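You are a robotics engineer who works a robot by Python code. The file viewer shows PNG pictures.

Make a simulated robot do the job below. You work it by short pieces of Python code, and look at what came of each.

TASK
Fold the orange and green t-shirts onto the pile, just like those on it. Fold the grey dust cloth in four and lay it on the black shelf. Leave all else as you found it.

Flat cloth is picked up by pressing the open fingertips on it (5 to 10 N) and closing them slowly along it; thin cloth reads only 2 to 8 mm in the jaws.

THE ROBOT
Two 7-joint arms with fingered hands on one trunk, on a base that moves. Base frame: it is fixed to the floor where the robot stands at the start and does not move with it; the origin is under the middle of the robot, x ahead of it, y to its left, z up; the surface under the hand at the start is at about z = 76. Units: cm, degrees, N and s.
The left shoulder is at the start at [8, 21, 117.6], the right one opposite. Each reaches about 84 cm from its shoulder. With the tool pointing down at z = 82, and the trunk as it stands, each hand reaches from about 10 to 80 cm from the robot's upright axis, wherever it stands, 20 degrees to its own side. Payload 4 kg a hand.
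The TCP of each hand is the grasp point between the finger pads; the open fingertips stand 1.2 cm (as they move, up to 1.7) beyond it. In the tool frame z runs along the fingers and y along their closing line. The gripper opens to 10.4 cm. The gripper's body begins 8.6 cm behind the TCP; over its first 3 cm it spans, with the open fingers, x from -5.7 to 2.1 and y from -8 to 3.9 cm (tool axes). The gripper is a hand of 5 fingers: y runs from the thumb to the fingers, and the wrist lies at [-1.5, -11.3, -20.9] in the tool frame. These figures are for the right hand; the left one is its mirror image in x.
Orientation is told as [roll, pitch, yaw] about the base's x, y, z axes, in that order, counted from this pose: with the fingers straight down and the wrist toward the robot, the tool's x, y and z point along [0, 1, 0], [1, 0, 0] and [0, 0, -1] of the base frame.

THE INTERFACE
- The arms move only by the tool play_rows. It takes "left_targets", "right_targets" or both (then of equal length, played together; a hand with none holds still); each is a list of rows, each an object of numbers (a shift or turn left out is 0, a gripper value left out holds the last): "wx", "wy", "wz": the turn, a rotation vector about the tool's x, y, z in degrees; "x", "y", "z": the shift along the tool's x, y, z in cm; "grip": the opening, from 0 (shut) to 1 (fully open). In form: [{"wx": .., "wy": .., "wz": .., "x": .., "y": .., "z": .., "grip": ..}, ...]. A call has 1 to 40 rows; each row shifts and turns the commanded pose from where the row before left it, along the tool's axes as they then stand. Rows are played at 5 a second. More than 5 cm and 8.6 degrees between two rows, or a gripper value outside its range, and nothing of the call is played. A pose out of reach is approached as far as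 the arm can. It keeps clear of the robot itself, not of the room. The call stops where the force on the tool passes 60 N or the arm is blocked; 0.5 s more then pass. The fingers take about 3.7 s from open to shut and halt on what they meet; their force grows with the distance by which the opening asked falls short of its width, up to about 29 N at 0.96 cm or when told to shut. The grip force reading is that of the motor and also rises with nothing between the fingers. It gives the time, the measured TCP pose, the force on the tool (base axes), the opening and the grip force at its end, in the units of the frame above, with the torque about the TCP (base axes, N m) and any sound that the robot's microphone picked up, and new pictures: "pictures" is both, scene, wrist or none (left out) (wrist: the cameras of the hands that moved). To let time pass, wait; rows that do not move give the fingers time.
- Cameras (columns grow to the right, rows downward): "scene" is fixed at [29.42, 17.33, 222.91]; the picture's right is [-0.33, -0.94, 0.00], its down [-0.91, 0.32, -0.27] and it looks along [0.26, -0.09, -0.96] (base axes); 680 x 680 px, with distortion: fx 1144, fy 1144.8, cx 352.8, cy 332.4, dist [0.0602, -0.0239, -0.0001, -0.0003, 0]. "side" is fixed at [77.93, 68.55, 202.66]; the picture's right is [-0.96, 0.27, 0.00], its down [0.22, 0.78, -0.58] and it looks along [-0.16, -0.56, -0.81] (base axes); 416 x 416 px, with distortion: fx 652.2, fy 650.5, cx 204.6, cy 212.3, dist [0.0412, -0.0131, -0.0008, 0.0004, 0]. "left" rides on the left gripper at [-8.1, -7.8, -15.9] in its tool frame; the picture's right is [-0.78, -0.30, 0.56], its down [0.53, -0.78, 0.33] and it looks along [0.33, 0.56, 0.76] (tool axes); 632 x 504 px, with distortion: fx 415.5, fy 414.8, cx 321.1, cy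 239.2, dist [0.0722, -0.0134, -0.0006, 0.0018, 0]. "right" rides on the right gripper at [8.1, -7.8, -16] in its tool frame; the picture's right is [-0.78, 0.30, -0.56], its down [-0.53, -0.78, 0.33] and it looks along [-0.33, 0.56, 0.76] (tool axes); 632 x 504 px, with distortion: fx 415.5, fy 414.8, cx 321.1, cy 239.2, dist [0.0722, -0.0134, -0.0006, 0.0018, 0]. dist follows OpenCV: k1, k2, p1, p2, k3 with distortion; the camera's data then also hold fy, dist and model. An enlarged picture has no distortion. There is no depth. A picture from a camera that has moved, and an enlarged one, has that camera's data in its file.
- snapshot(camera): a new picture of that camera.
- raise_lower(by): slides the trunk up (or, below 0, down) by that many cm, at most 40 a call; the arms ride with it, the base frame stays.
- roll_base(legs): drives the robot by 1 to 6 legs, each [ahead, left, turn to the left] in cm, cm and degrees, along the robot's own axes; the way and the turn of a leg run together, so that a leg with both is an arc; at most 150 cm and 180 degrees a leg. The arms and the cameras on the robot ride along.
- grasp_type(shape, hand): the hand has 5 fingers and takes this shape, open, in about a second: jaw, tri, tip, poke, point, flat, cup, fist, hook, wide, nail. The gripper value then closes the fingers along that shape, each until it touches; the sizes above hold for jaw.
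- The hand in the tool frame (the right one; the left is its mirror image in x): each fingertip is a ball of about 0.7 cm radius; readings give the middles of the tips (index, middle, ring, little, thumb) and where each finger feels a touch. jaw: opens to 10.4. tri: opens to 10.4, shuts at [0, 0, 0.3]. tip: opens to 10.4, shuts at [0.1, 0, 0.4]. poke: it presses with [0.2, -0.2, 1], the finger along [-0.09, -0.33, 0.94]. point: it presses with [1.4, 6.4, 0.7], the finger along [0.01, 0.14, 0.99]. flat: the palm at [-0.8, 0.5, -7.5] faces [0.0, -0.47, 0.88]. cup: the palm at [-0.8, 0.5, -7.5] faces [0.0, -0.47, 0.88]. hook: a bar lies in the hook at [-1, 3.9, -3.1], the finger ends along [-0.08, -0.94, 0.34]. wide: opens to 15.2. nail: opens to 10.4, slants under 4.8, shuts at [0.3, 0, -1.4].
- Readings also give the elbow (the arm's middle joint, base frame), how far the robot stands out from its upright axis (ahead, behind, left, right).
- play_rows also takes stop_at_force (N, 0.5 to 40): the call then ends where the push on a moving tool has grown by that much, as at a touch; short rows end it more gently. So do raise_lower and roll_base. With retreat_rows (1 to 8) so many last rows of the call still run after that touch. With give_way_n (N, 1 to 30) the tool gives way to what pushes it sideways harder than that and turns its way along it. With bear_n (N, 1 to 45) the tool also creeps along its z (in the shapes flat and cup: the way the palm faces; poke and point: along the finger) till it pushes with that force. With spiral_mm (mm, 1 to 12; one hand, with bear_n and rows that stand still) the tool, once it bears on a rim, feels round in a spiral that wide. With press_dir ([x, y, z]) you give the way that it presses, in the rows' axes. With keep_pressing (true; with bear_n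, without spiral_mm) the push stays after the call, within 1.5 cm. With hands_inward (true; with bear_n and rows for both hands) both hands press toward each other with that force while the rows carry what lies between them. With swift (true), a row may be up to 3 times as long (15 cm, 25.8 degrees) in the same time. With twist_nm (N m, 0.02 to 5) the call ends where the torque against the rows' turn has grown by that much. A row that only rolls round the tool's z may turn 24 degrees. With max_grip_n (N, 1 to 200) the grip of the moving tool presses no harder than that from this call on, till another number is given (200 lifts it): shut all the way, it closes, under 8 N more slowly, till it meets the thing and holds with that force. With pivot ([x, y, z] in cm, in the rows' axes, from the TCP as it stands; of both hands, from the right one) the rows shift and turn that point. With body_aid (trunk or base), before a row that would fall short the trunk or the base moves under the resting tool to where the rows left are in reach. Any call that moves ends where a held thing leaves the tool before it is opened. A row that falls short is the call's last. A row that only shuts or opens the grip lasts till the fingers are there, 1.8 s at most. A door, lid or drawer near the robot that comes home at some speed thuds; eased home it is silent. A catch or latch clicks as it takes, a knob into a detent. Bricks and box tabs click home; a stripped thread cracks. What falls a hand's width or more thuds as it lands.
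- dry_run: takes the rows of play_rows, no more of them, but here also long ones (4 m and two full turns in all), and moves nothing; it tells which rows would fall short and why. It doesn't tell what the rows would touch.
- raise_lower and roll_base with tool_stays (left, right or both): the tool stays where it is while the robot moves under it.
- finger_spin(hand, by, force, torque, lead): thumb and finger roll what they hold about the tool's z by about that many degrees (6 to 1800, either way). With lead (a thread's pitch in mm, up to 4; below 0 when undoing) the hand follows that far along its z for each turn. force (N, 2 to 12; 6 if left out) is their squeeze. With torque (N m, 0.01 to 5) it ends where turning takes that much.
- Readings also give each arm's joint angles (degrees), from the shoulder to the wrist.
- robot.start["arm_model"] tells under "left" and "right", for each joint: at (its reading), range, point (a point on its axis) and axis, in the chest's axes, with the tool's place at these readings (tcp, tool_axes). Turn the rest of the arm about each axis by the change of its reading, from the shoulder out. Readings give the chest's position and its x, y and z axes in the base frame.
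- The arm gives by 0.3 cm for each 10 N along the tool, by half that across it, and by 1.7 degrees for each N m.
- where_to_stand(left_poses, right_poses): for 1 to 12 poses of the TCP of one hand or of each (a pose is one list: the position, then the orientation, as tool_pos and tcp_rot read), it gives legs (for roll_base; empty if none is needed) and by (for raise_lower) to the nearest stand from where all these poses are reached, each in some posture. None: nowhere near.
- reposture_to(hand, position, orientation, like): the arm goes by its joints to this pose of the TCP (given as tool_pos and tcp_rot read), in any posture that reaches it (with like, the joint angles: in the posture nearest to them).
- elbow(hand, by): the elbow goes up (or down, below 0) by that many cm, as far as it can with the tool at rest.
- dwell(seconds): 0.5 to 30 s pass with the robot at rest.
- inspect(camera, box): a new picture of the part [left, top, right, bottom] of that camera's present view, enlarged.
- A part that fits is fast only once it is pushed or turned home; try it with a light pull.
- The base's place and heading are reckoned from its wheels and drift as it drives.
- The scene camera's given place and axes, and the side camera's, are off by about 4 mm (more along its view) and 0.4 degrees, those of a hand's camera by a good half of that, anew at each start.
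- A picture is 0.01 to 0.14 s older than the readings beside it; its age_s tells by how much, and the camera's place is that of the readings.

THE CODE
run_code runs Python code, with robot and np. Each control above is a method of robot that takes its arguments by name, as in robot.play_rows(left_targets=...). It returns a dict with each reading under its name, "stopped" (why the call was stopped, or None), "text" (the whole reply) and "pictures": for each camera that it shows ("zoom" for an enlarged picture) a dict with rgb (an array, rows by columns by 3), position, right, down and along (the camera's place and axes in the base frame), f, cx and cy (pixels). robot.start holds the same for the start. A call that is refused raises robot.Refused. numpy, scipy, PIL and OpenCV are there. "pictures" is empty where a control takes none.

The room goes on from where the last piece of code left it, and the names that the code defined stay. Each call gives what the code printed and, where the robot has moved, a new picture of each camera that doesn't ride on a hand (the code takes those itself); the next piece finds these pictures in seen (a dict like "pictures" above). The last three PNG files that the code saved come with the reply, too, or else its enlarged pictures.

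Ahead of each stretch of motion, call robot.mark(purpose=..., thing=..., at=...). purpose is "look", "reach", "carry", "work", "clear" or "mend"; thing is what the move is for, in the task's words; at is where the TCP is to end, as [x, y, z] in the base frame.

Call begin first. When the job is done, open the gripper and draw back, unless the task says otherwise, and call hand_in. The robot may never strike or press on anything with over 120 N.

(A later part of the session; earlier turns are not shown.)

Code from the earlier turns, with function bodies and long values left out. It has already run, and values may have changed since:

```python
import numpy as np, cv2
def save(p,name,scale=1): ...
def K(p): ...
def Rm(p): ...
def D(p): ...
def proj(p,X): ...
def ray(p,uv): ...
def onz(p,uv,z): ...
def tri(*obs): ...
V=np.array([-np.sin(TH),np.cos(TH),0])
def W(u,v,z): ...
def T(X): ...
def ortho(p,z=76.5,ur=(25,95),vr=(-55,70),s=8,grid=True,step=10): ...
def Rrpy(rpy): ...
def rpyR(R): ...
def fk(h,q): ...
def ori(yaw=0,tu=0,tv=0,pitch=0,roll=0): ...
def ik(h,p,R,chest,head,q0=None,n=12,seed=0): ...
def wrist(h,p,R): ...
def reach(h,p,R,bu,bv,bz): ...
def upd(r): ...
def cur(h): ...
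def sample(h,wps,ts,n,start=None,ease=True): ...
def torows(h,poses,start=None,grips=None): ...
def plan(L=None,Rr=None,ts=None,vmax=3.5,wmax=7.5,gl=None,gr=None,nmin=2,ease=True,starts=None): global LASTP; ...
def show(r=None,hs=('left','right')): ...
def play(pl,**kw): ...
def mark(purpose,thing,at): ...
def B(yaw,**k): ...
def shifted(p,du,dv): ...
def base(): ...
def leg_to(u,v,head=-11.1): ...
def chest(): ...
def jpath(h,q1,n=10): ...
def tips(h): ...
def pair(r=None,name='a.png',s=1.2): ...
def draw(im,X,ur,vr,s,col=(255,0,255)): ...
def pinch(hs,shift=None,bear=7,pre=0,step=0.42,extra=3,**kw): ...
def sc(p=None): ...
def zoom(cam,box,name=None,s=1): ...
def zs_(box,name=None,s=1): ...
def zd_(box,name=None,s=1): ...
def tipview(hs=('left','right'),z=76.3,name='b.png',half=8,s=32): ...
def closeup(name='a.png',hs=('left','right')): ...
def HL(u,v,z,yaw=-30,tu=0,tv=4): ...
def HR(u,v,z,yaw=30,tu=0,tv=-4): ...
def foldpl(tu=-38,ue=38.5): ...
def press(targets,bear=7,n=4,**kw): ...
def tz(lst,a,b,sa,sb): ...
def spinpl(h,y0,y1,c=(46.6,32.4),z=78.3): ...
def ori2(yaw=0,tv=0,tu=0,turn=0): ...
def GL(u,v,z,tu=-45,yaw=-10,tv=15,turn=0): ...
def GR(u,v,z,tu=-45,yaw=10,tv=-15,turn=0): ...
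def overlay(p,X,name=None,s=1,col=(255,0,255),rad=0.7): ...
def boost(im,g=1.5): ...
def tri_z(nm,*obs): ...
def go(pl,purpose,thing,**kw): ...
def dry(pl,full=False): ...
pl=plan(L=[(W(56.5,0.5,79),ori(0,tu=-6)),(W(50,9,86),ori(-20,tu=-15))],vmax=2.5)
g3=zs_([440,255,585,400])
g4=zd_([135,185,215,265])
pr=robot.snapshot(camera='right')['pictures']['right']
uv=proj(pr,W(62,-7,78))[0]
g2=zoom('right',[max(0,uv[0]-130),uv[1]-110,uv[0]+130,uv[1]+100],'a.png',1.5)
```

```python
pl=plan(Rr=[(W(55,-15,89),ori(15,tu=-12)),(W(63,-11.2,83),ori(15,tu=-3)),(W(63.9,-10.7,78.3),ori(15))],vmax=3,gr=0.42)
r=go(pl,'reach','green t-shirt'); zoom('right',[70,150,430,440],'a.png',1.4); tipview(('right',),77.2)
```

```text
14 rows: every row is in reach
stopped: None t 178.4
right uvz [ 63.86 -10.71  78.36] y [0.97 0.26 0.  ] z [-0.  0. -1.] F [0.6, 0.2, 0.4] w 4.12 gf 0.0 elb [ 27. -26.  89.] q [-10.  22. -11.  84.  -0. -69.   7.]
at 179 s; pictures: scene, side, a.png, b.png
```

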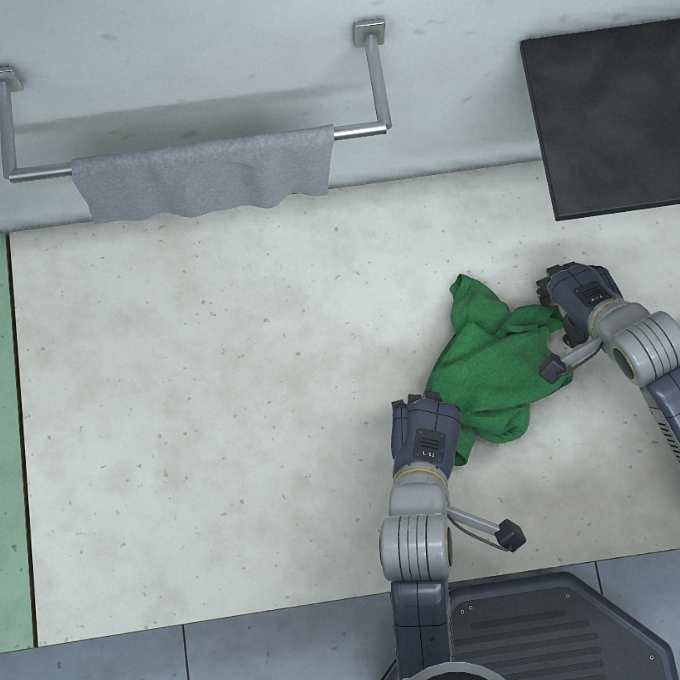

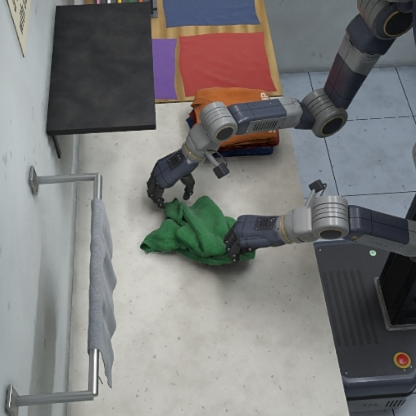

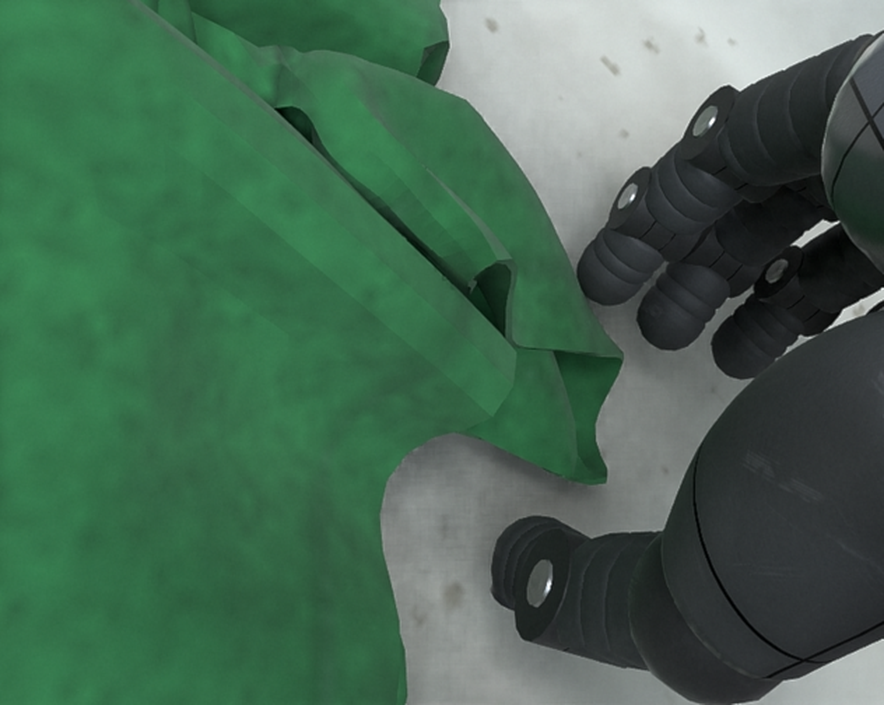

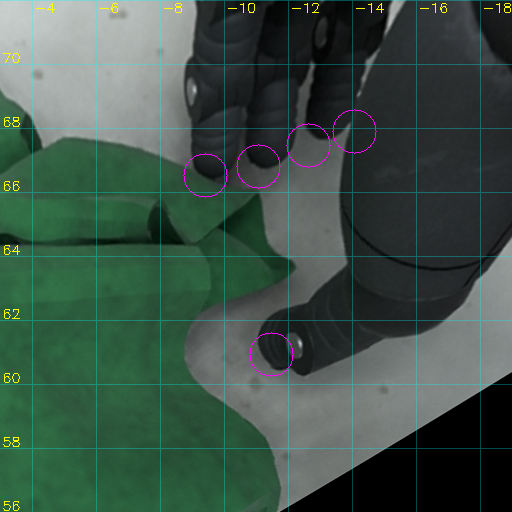

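```python
mark('work','green t-shirt',W(64.3,-10.3,77.3))
press({'right':W(64.3,-10.3,77.7)},bear=4,n=2,max_grip_n=15)
r=pinch(['right'],bear=4,max_grip_n=15); zoom('right',[70,150,430,440],'a.png',1.4);
```

```text
stopped: None t 180.1
right uvz [ 64.31 -10.3   77.28] y [0.97 0.26 0.  ] z [-0.  0. -1.] F [-0.5, -0.9, 2.3] w 4.34 gf 0.1 elb [ 27. -26.  89.] q [-11.  23. -11.  82.  -0. -67.   8.]
stopped: None t 184.2
right uvz [ 64.4  -10.2   77.15] y [0.97 0.26 0.01] z [ 0.    0.01 -1.  ] F [-1.6, 1.0, 4.5] w 1.04 gf 15.0 elb [ 27. -26.  89.] q [-11.  23. -11.  81.  -0. -66.   8.]
right [[0.54, 1.16, 0.32], [-1.06, 1.06, 0.18], [-2.81, 0.71, 0.1], [-4.18, 0.87, -1.24], [0.11, -0.41, 0.01]] {'right_touch': [[0.91, 1.08, 1.06], None, None, None, None]}
at 184 s; pictures: scene, side, a.png
```

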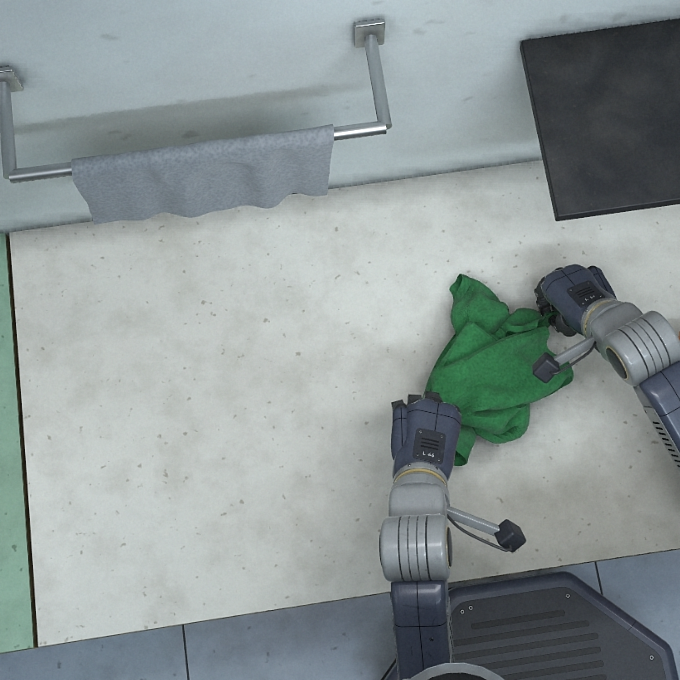

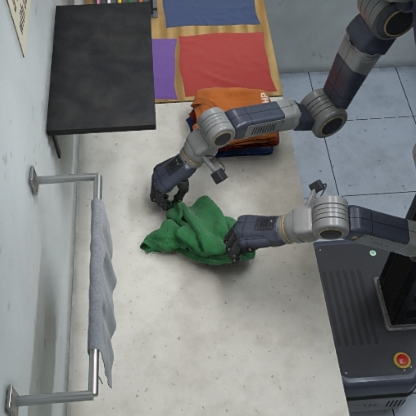

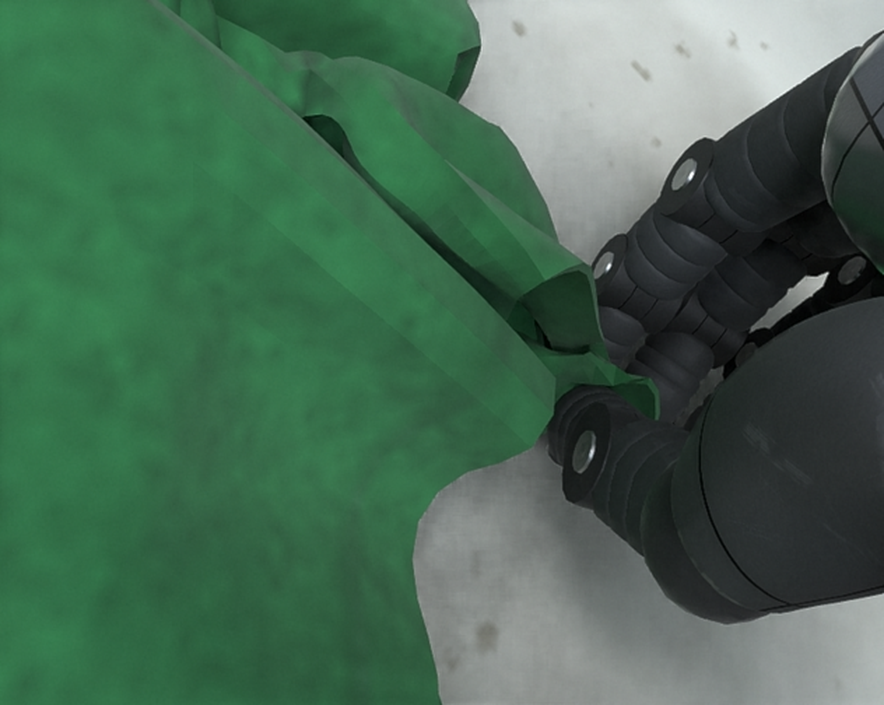

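```python
pl=plan(L=[(W(53,15,90),ori(-25,tu=-18)),(W(55,20,100),ori(-25,tu=-28)),(W(55,22,110),ori(-25,tu=-40))],Rr=[(W(61.5,-13,86),ori(18,tu=-12)),(W(57,-15,99),ori(22,tu=-28)),(W(55,-15,110),ori(25,tu=-40))],vmax=3)
r=go(pl,'work','green t-shirt'); pair();
```

```text
15 rows: every row is in reach
stopped: None t 187.8
left uvz [ 55.01  21.94 109.98] y [ 0.69 -0.43  0.58] z [ 0.64 -0.   -0.77] F [1.7, 1.1, -3.2] w 0.76 gf 14.5 elb [32. 18. 92.] q [  17.   33.   23.  130.   45. -102.  -39.]
right uvz [ 54.98 -14.88 109.81] y [0.7  0.43 0.58] z [ 0.64 -0.01 -0.77] F [2.7, -0.4, -1.1] w 0.54 gf 15.0 elb [ 30. -26.  90.] q [ -8.  29. -13. 138.  -4. -92. -10.]
at 188 s; pictures: scene, side, a.png
```

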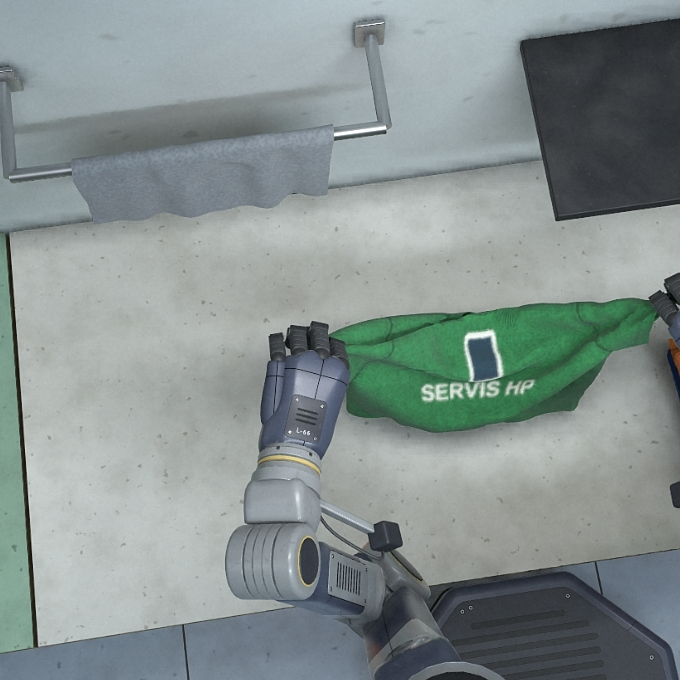

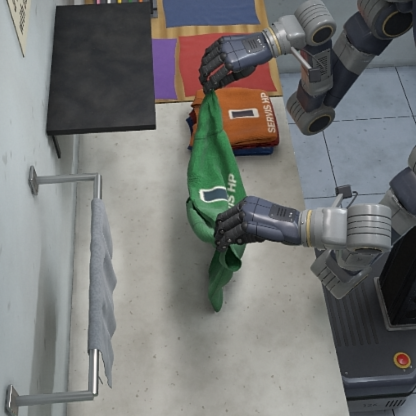

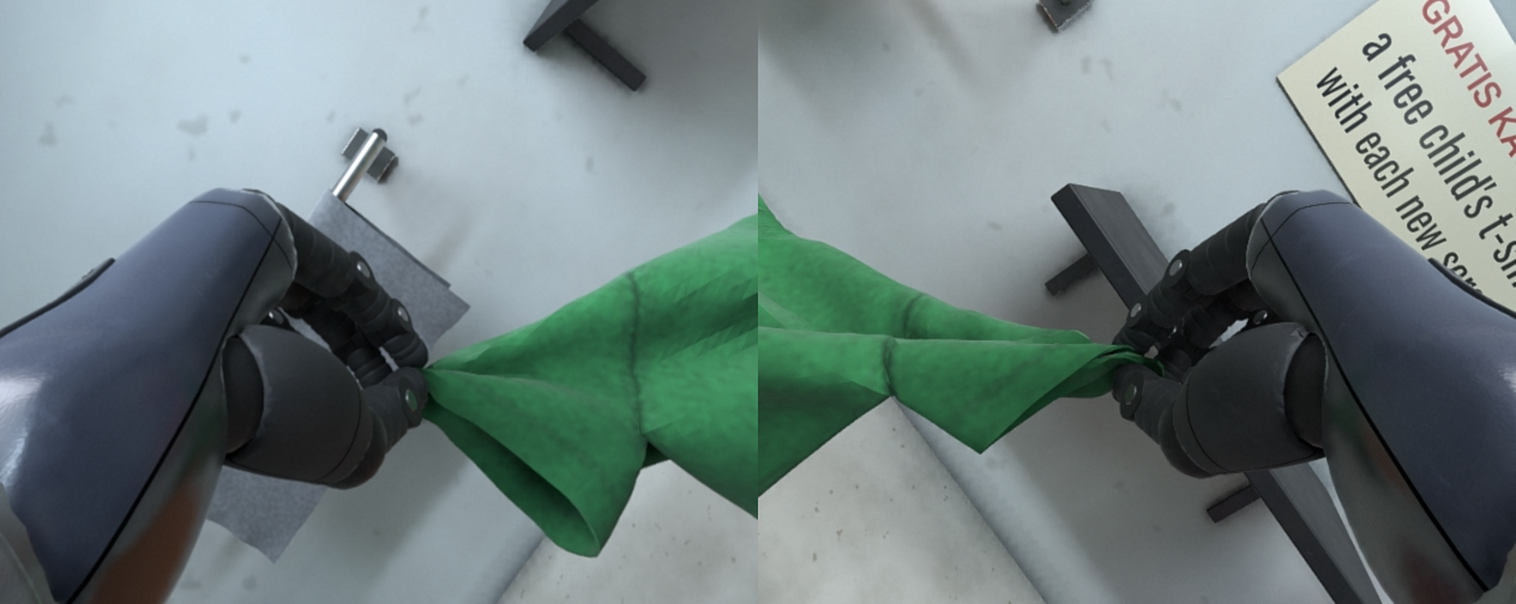

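```python
g3=zs_([310,200,680,570]); save(g3,'b.png',1.5)
g4=zd_([110,70,360,320]); save(g4,'c.png',2.4)
```

```text
at 189 s; pictures: b.png, c.png
```

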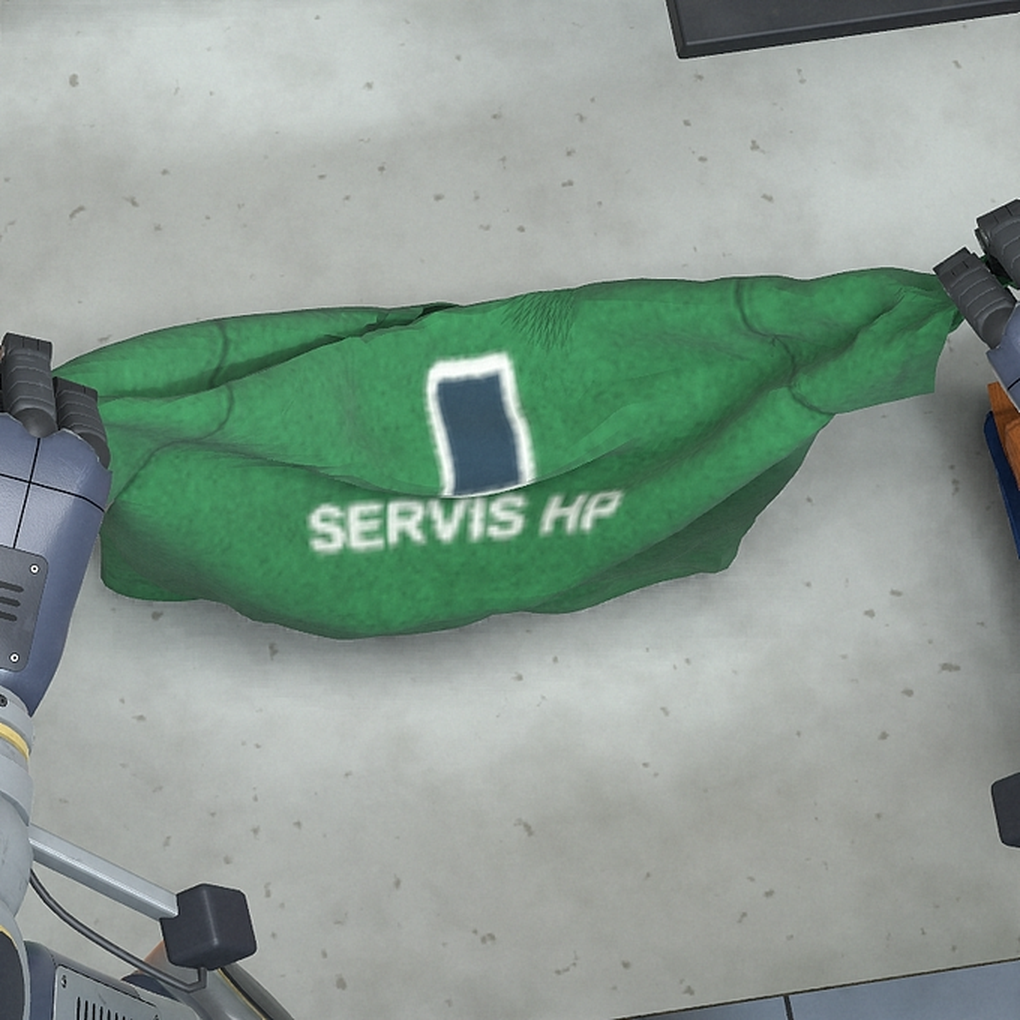

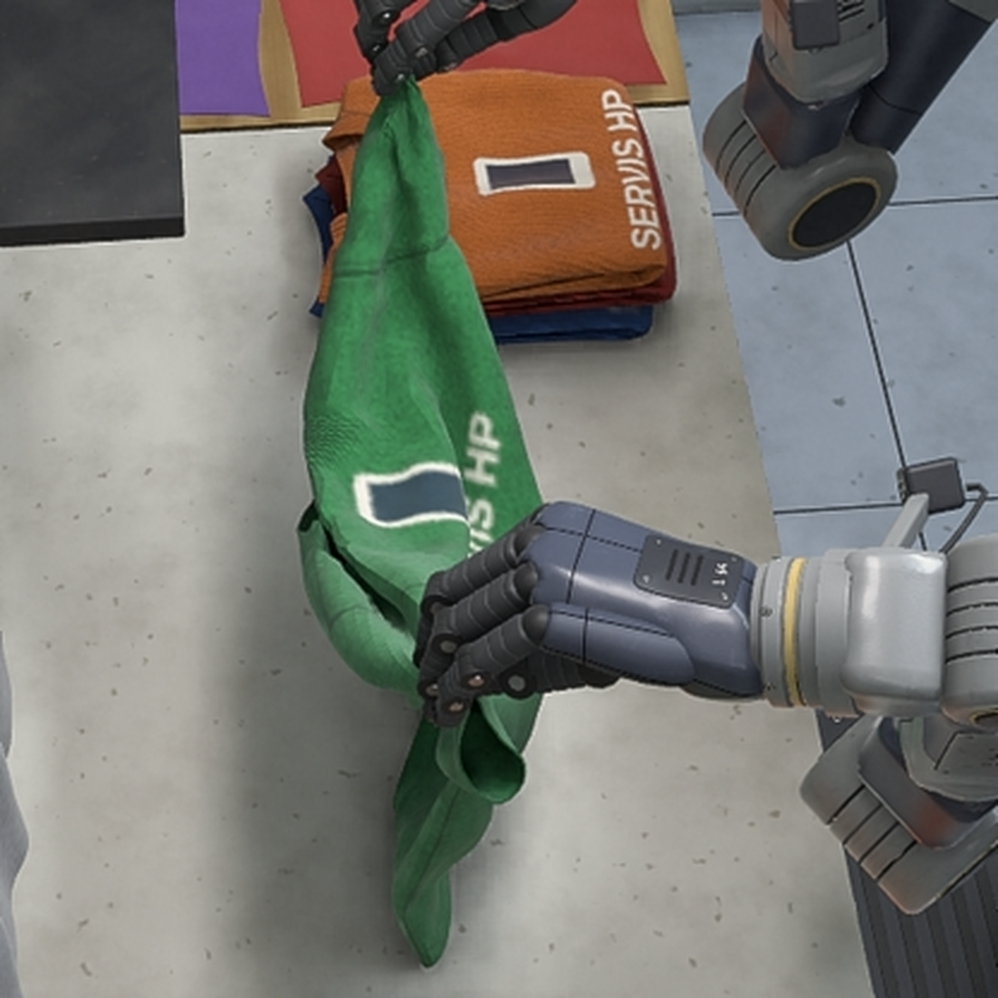

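```python
pl=plan(L=[(W(54,22,114),ori(-25,tu=-48))],Rr=[(W(54,-19,114),ori(25,tu=-48))],vmax=2.5)
r=go(pl,'carry','green t-shirt')
mark('carry','green t-shirt',W(51,14,114))
r=upd(robot.roll_base(legs=[leg_to(6,26)])); show(r); print(T(base()[0]),base()[1])
pl=plan(L=[(W(52,48.5,114),ori(-30,tu=-50))],Rr=[(W(52,3.5,114),ori(30,tu=-50))],vmax=2.5)
r=go(pl,'carry','green t-shirt'); pair();
```

```text
3 rows: every row is in reach
stopped: None t 190.3
left uvz [ 54.03  21.99 114.  ] y [ 0.61 -0.42  0.67] z [ 0.74  0.   -0.67] F [1.5, 0.5, -1.7] w 0.76 gf 13.6 elb [33. 19. 92.] q [  18.   36.   26.  134.   50. -100.  -38.]
right uvz [ 54.1  -19.06 114.02] y [0.61 0.42 0.67] z [ 0.74 -0.   -0.67] F [1.8, -0.5, -1.0] w 0.45 gf 14.9 elb [ 31. -27.  91.] q [ -1.  31.  -7. 144.   8. -91. -16.]
stopped: None t 192.9
left uvz [ 50.93  54.18 114.  ] y [ 0.6  -0.43  0.67] z [ 0.74 -0.   -0.67] F [1.2, -0.8, -2.2] w 0.76 gf 14.2 elb [30. 51. 92.] q [  18.   36.   25.  133.   50. -101.  -38.]
right uvz [ 50.48  13.13 113.95] y [0.61 0.42 0.67] z [ 0.74 -0.01 -0.67] F [3.1, -1.4, -0.6] w 0.25 gf 15.2 elb [28.  5. 91.] q [ -1.  31.  -7. 144.   8. -91. -16.]
[ 5.58 26.2   0.  ] -11.3
5 rows: every row is in reach
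stopped: None t 194.5
left uvz [ 51.98  48.37 114.07] y [ 0.56 -0.5   0.67] z [ 0.77 -0.   -0.64] F [1.5, 2.1, -3.0] w 0.76 gf 14.2 elb [28. 49. 91.] q [ 10.  32.  18. 137.  41. -94. -38.]
right uvz [ 51.96   3.36 114.05] y [0.55 0.5  0.67] z [ 0.77 -0.   -0.64] F [2.4, 0.4, -0.6] w 0.25 gf 14.9 elb [27.  1. 91.] q [ 19.  31.  10. 137.  44. -91. -35.]
at 194 s; pictures: scene, side, a.png
```

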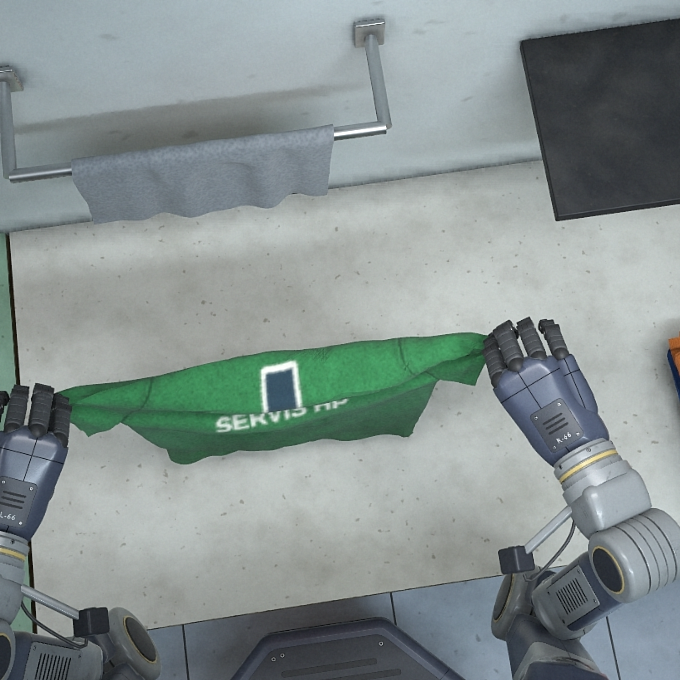

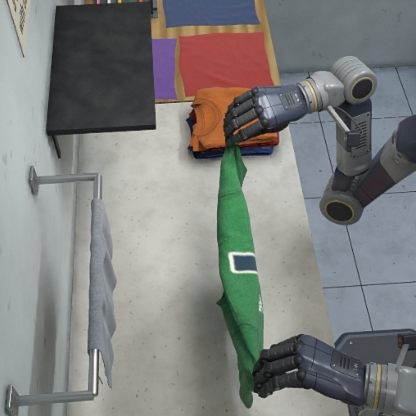

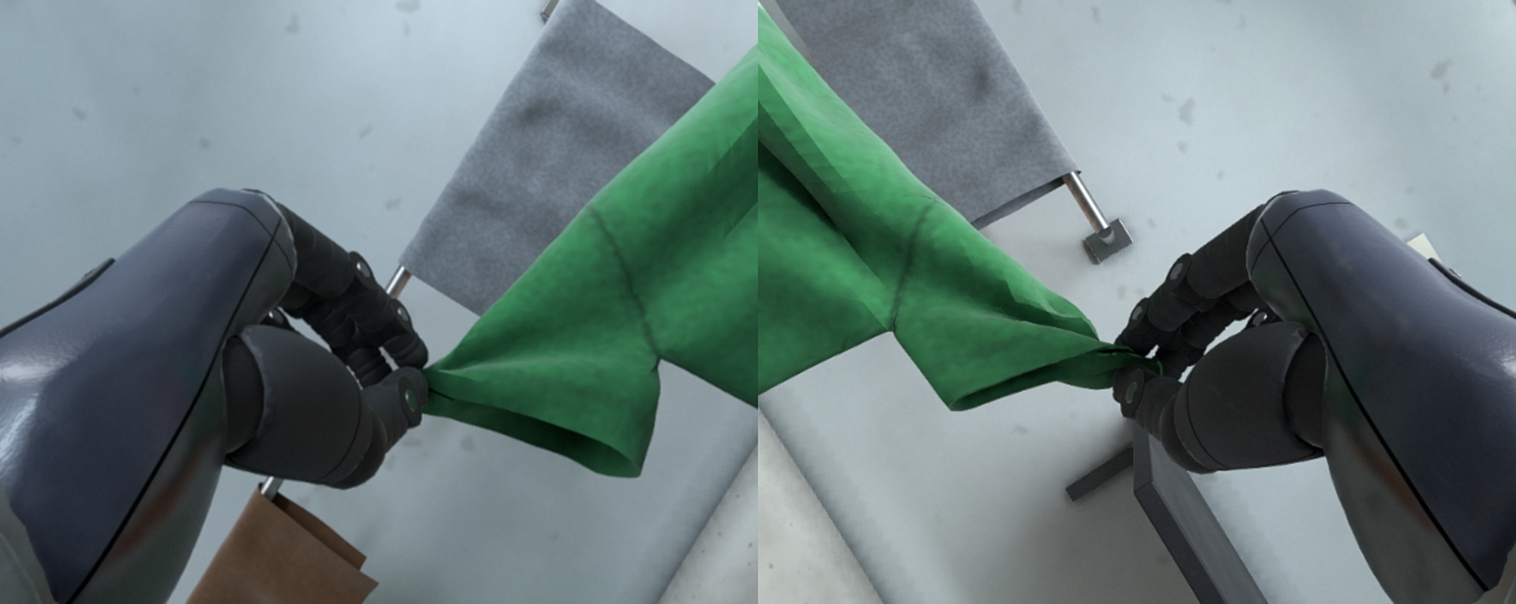

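```python
g3=zs_([40,170,520,650]); save(g3,'b.png',1.6)
g4=zd_([110,130,396,416]); save(g4,'c.png',2.4)
for nm,uv in [('hemL',(172,461)),('hemR',(410,436)),('mid',(290,448))]:
    print(nm,[T(onz(sc(),[uv],z))[0] for z in (78,82,86)])
```

```text
hemL [array([51.98, 41.4 , 78.  ]), array([51.23, 40.87, 82.  ]), array([50.48, 40.33, 86.  ])]
hemR [array([50.74, 10.9 , 78.  ]), array([50.03, 11.21, 82.  ]), array([49.31, 11.52, 86.  ])]
mid [array([51.44, 26.33, 78.  ]), array([50.7 , 26.21, 82.  ]), array([49.97, 26.1 , 86.  ])]
at 196 s; pictures: b.png, c.png
```

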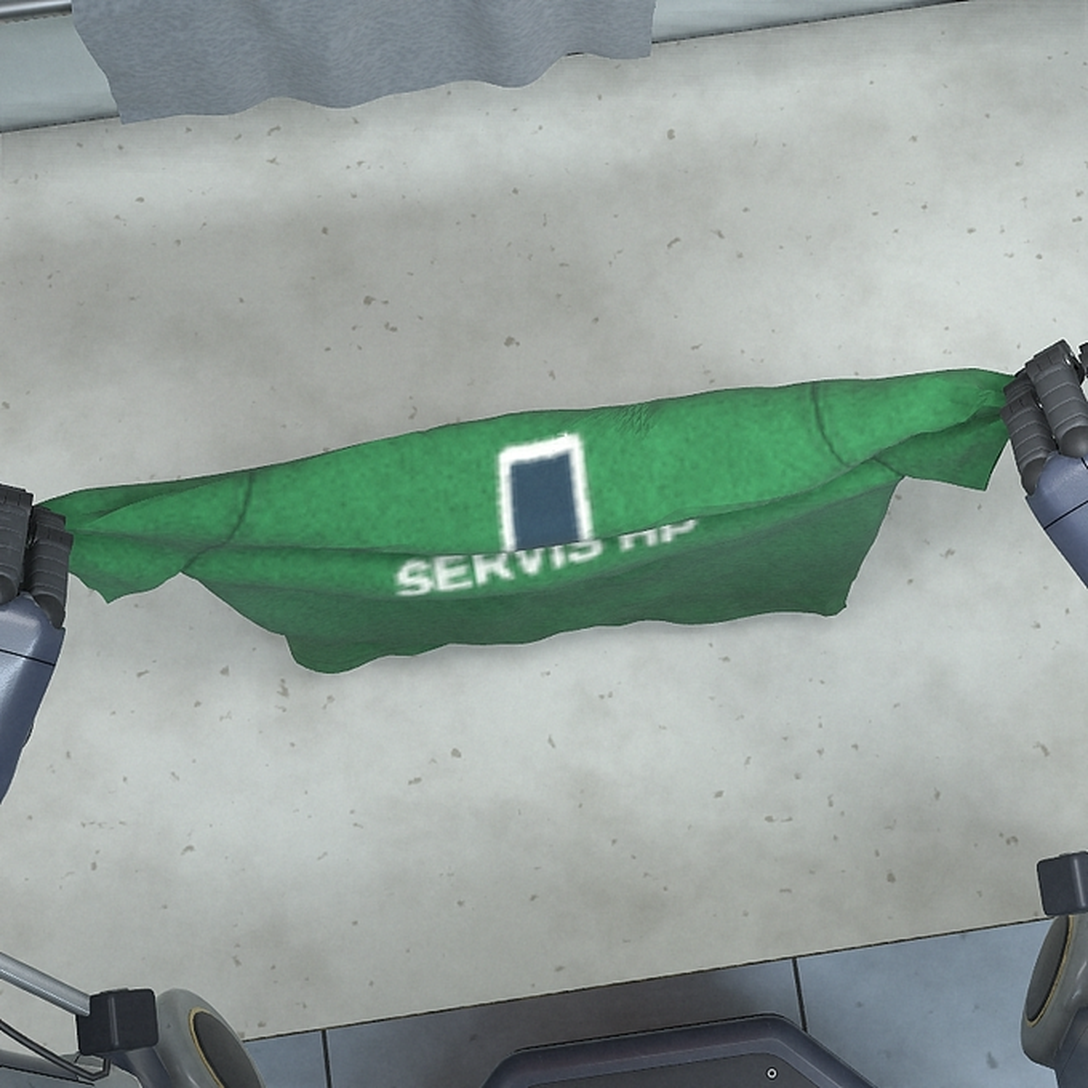

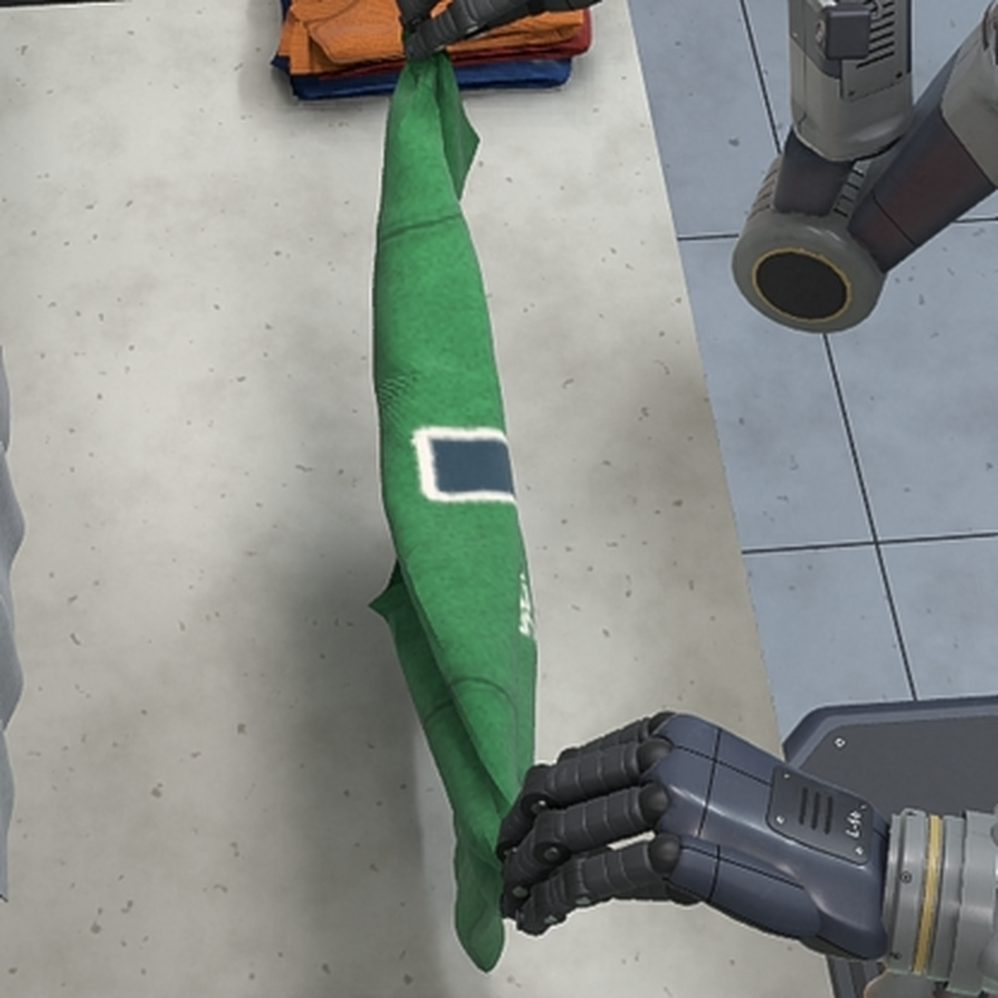

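```python
d=ray(g4,[(487/2.4,970/2.4)])[0]; o=np.array(g4['position']); t=(41-o@V)/(d@V); print('hem L',T(o+d*t))
def chain(path,L=33.5,drag=0.012,tau=0.08,mu=0.4,N=17,trace=False):
    path=np.array(path,float); dt=0.002; l=L/N
    x=np.c_[np.full(N+1,path[0,0]),path[0,1]-l*np.arange(N+1)]; v=np.zeros_like(x)
    a=path[0].copy(); b=a.copy(); out=[]; mx=0
    for k in range(int((len(path)*0.2+0.8)/dt)):
        tt=k*dt/0.2; c=np.array([np.interp(tt,np.arange(len(path)),path[:,i]) for i in (0,1)])
        a+=(c-a)*dt/tau; b+=(a-b)*dt/tau
        tg=np.gradient(x,axis=0); tg/=np.linalg.norm(tg,axis=1)[:,None]+1e-9; nr=np.c_[-tg[:,1],tg[:,0]]; vn=(v*nr).sum(1)
        v-=nr*(drag*vn*np.abs(vn)*dt)[:,None]; v*=1-0.5*dt; v[:,1]-=981*dt
        p=x+v*dt
        for it in range(12):
            p[0]=b
            for s in (0,1):
                i=np.arange(s,N,2); e=p[i+1]-p[i]; n=np.linalg.norm(e,axis=1)[:,None]; cr=e*(1-l/n)*0.5
                p[i]+=cr; p[i+1]-=cr
        p[0]=b; pen=76.2-p[:,1]; m=pen>0; p[m,1]=76.2
        dx=p[m,0]-x[m,0]; p[m,0]-=np.sign(dx)*np.minimum(np.abs(dx),mu*pen[m])
        v=(p-x)/dt; x=p; hi=x[:,1]>101; mx=max(mx,x[hi,0].max() if hi.any() else 0)
        if k%50==0: out.append((round(k*dt,1),x[0].round(1),x[-1].round(1)))
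    if trace:
        for q in out: print(q)
    return x[-1].round(1),max(q[2][0] for q in out),round(mx,1)
def flick(fw,dn):
    P=[(52,114)]
    for du,dz in fw+dn: P.append((P[-1][0]+du,P[-1][1]+dz))
    u,z=P[-1]; n=int(np.ceil(np.hypot(u-42,z-78.5)/4))
    return P+[(u+(42-u)*i/n,z+(78.5-z)*i/n) for i in range(1,n+1)]
for nm,fw,dn in [('a',[(4.9,0)]*3,[(0,-4.9),(-1,-4.8)]),('b',[(4.9,0),(4.9,0),(4.4,-2)],[(1,-4.8),(-1,-4.8)]),('c',[(7.5,0),(7.5,-1)],[(0,-6),(-1,-6)]),('d',[(7.5,0),(7.5,-2)],[(0.5,-9),(-1,-6)]),('e',[(4,1),(11,-2)],[(0.5,-7),(-1,-7)])]:
    print(nm,[chain(flick(fw,dn),drag=dr,tau=ta) for dr,ta in ((0.012,0.08),(0.03,0.11))])
```

```text
hem L [51.52 41.   80.52]
a [(array([73.3, 76.2]), np.float64(73.6), np.float64(68.0)), (array([70.8, 76.2]), np.float64(71.6), np.float64(67.1))]
b [(array([71.1, 76.2]), np.float64(71.7), np.float64(67.7)), (array([67.2, 76.2]), np.float64(69.6), np.float64(67.0))]
c [(array([67.2, 76.2]), np.float64(71.8), np.float64(67.5)), (array([67.2, 76.2]), np.float64(68.7), np.float64(67.0))]
d [(array([59.3, 76.2]), np.float64(66.8), np.float64(67.5)), (array([59.3, 76.2]), np.float64(64.5), np.float64(66.9))]
e [(array([63.2, 76.2]), np.float64(68.5), np.float64(67.5)), (array([59.3, 76.2]), np.float64(65.2), np.float64(66.9))]
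at 196 s; pictures: none, as the robot has not moved
```

```python
for nm,fw,dn in [('a2',[(4.9,0)]*3,[(0,-2.5),(0,-4.9),(-1,-4.8)]),('a3',[(4.9,0.5)]*3,[(0,-4.9),(0,-4.9),(-1,-4.8)]),('c2',[(7.5,0),(7.5,0)],[(0,-1),(0,-7),(-1,-6)]),('c3',[(7.5,0.5),(7.5,0.5)],[(0,-3),(0,-7),(-1,-6)]),('c4',[(7.5,0),(7.5,0)],[(0,0),(-1,-9),(-1,-6)])]:
    print(nm,[chain(flick(fw,dn),drag=dr,tau=ta) for dr,ta in ((0.012,0.08),(0.03,0.11),(0.0,0.05))])
```

```text
a2 [(array([71.1, 76.2]), np.float64(73.9), np.float64(68.1)), (array([71.1, 76.2]), np.float64(71.9), np.float64(67.4)), (array([70.9, 76.2]), np.float64(75.3), np.float64(69.3))]
a3 [(array([71.1, 76.2]), np.float64(73.9), np.float64(68.2)), (array([71.1, 76.2]), np.float64(71.9), np.float64(67.4)), (array([70.8, 76.2]), np.float64(75.4), np.float64(69.3))]
c2 [(array([75. , 76.2]), np.float64(77.5), np.float64(69.0)), (array([71.1, 76.2]), np.float64(74.2), np.float64(68.0)), (array([71.1, 76.2]), np.float64(81.7), np.float64(69.7))]
c3 [(array([75. , 76.2]), np.float64(77.9), np.float64(68.6)), (array([71.1, 76.2]), np.float64(74.0), np.float64(67.9)), (array([74.9, 76.2]), np.float64(81.3), np.float64(69.3))]
c4 [(array([75. , 76.2]), np.float64(77.9), np.float64(68.9)), (array([74.1, 76.2]), np.float64(74.3), np.float64(67.9)), (array([71. , 76.2]), np.float64(82.1), np.float64(69.8))]
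at 196 s; pictures: none, as the robot has not moved
```

```python
P=[(59,114),(66,114),(66,114),(65,105),(64,99)]
u,z=P[-1]; n=8
P+=[(u+(43-u)*s,z+(79.3-z)*s) for s in (0.16,0.32,0.48,0.63,0.77,0.88,0.96,1.0)]
tus=[-50]*3+list(np.linspace(-48,-25,len(P)-3))
pl={'left_targets':torows('left',[(W(u,48.4,z),ori(-30,tu=t)) for (u,z),t in zip(P,tus)]),'right_targets':torows('right',[(W(u,3.4,z),ori(30,tu=t)) for (u,z),t in zip(P,tus)])}
r=dry(pl)
if 'every row' in r['text']:
    mark('work','green t-shirt',W(43,3.4,79.3))
    r=play(pl,swift=True); pair()
    save(ortho(sc(),76.6,(24,88),(-6,60),14,step=5),'b.png')
```

```text
13 rows: every row is in reach
stopped: None t 198.9
left uvz [42.94 48.71 79.26] y [ 0.78 -0.5   0.36] z [ 0.43  0.01 -0.9 ] F [0.9, 0.0, -1.0] w 0.76 gf 13.5 elb [-2. 45. 92.] q [  6. -29.  18. 118.  57. -50. -75.]
right uvz [42.9   3.37 79.32] y [0.78 0.51 0.36] z [ 0.42 -0.   -0.91] F [1.4, -0.8, -0.3] w 0.25 gf 14.6 elb [-1. 10. 92.] q [ 18. -27.  12. 118.  56. -56. -79.]
at 199 s; pictures: scene, side, a.png, b.png
```

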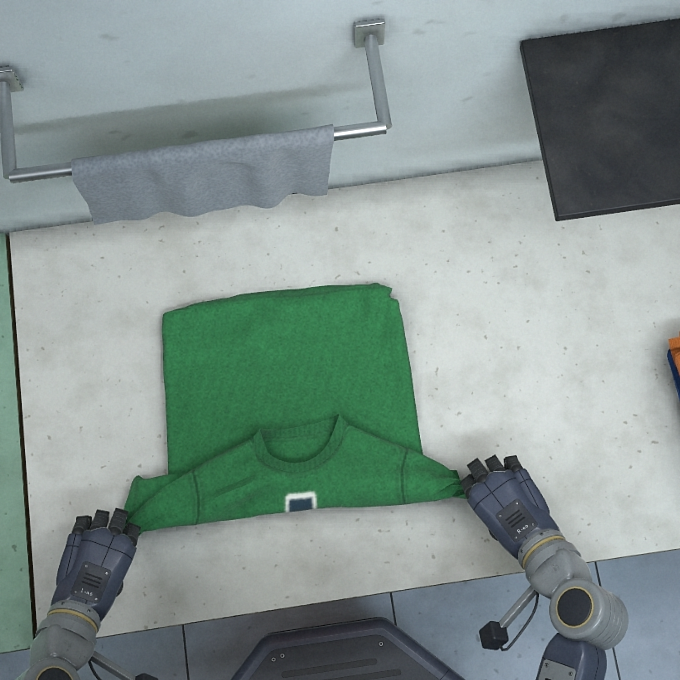

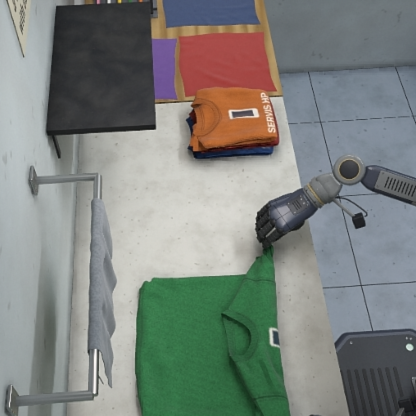

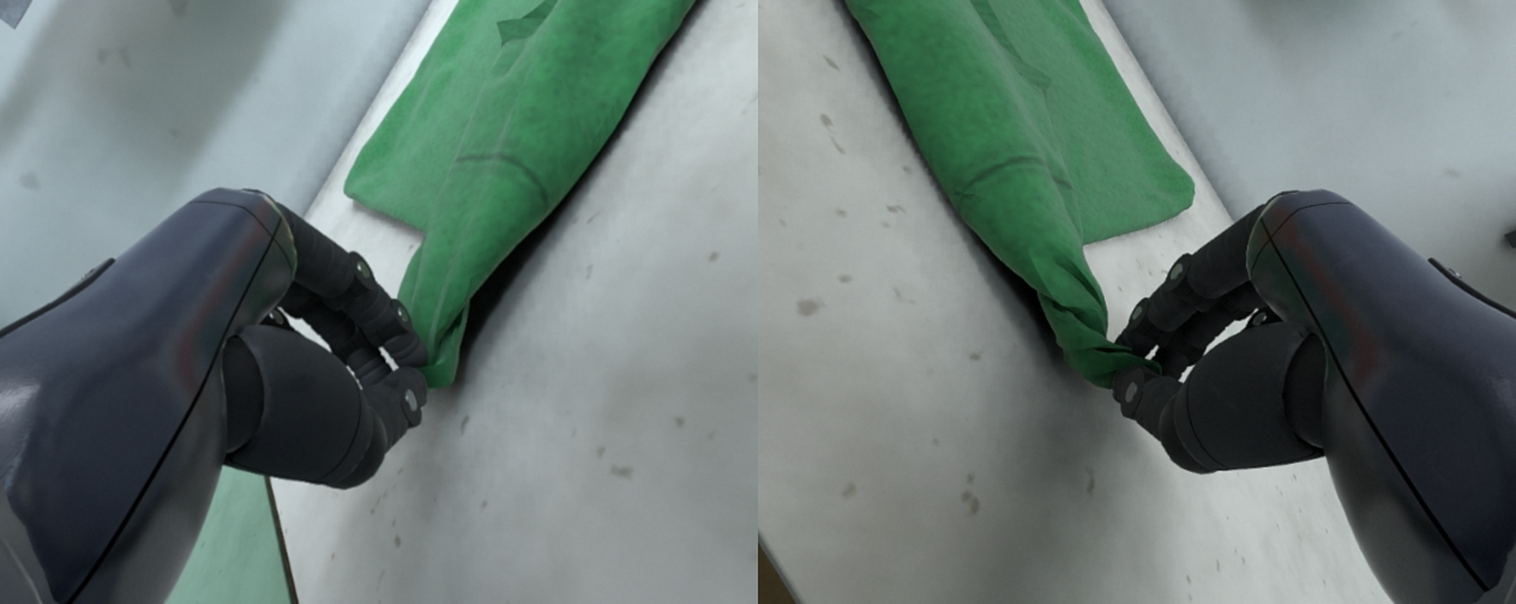

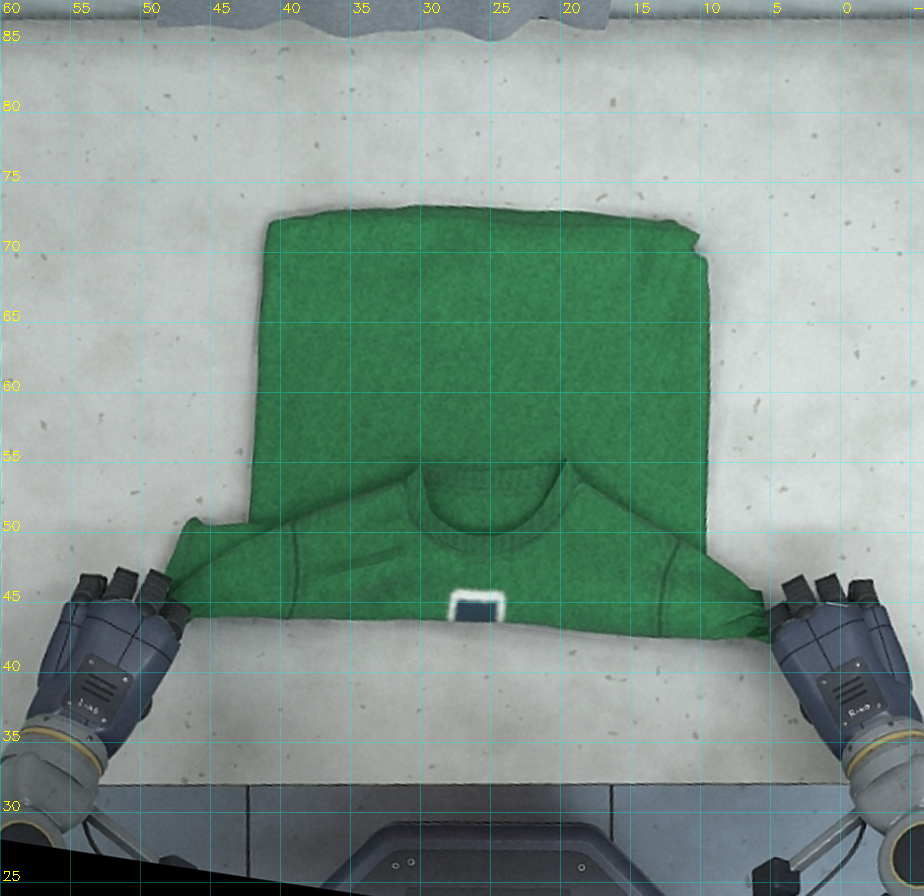

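```python
a1=zs_([150,270,270,390]); a2=zs_([310,260,430,380]); save(np.clip(np.hstack([a1['rgb'],a2['rgb']])*1.25,0,255).astype(np.uint8),'a.png',1.1)
g4=zd_([115,255,225,365]); save(np.clip(g4['rgb']*1.25,0,255).astype(np.uint8),'c.png',2.2)
b1=zoom('left',[260,60,420,220]); b2=zoom('right',[230,80,390,240]); save(np.hstack([b1['rgb'],b2['rgb']]),'b.png',1.2)
```

```text
at 199 s; pictures: a.png, c.png, b.png
```

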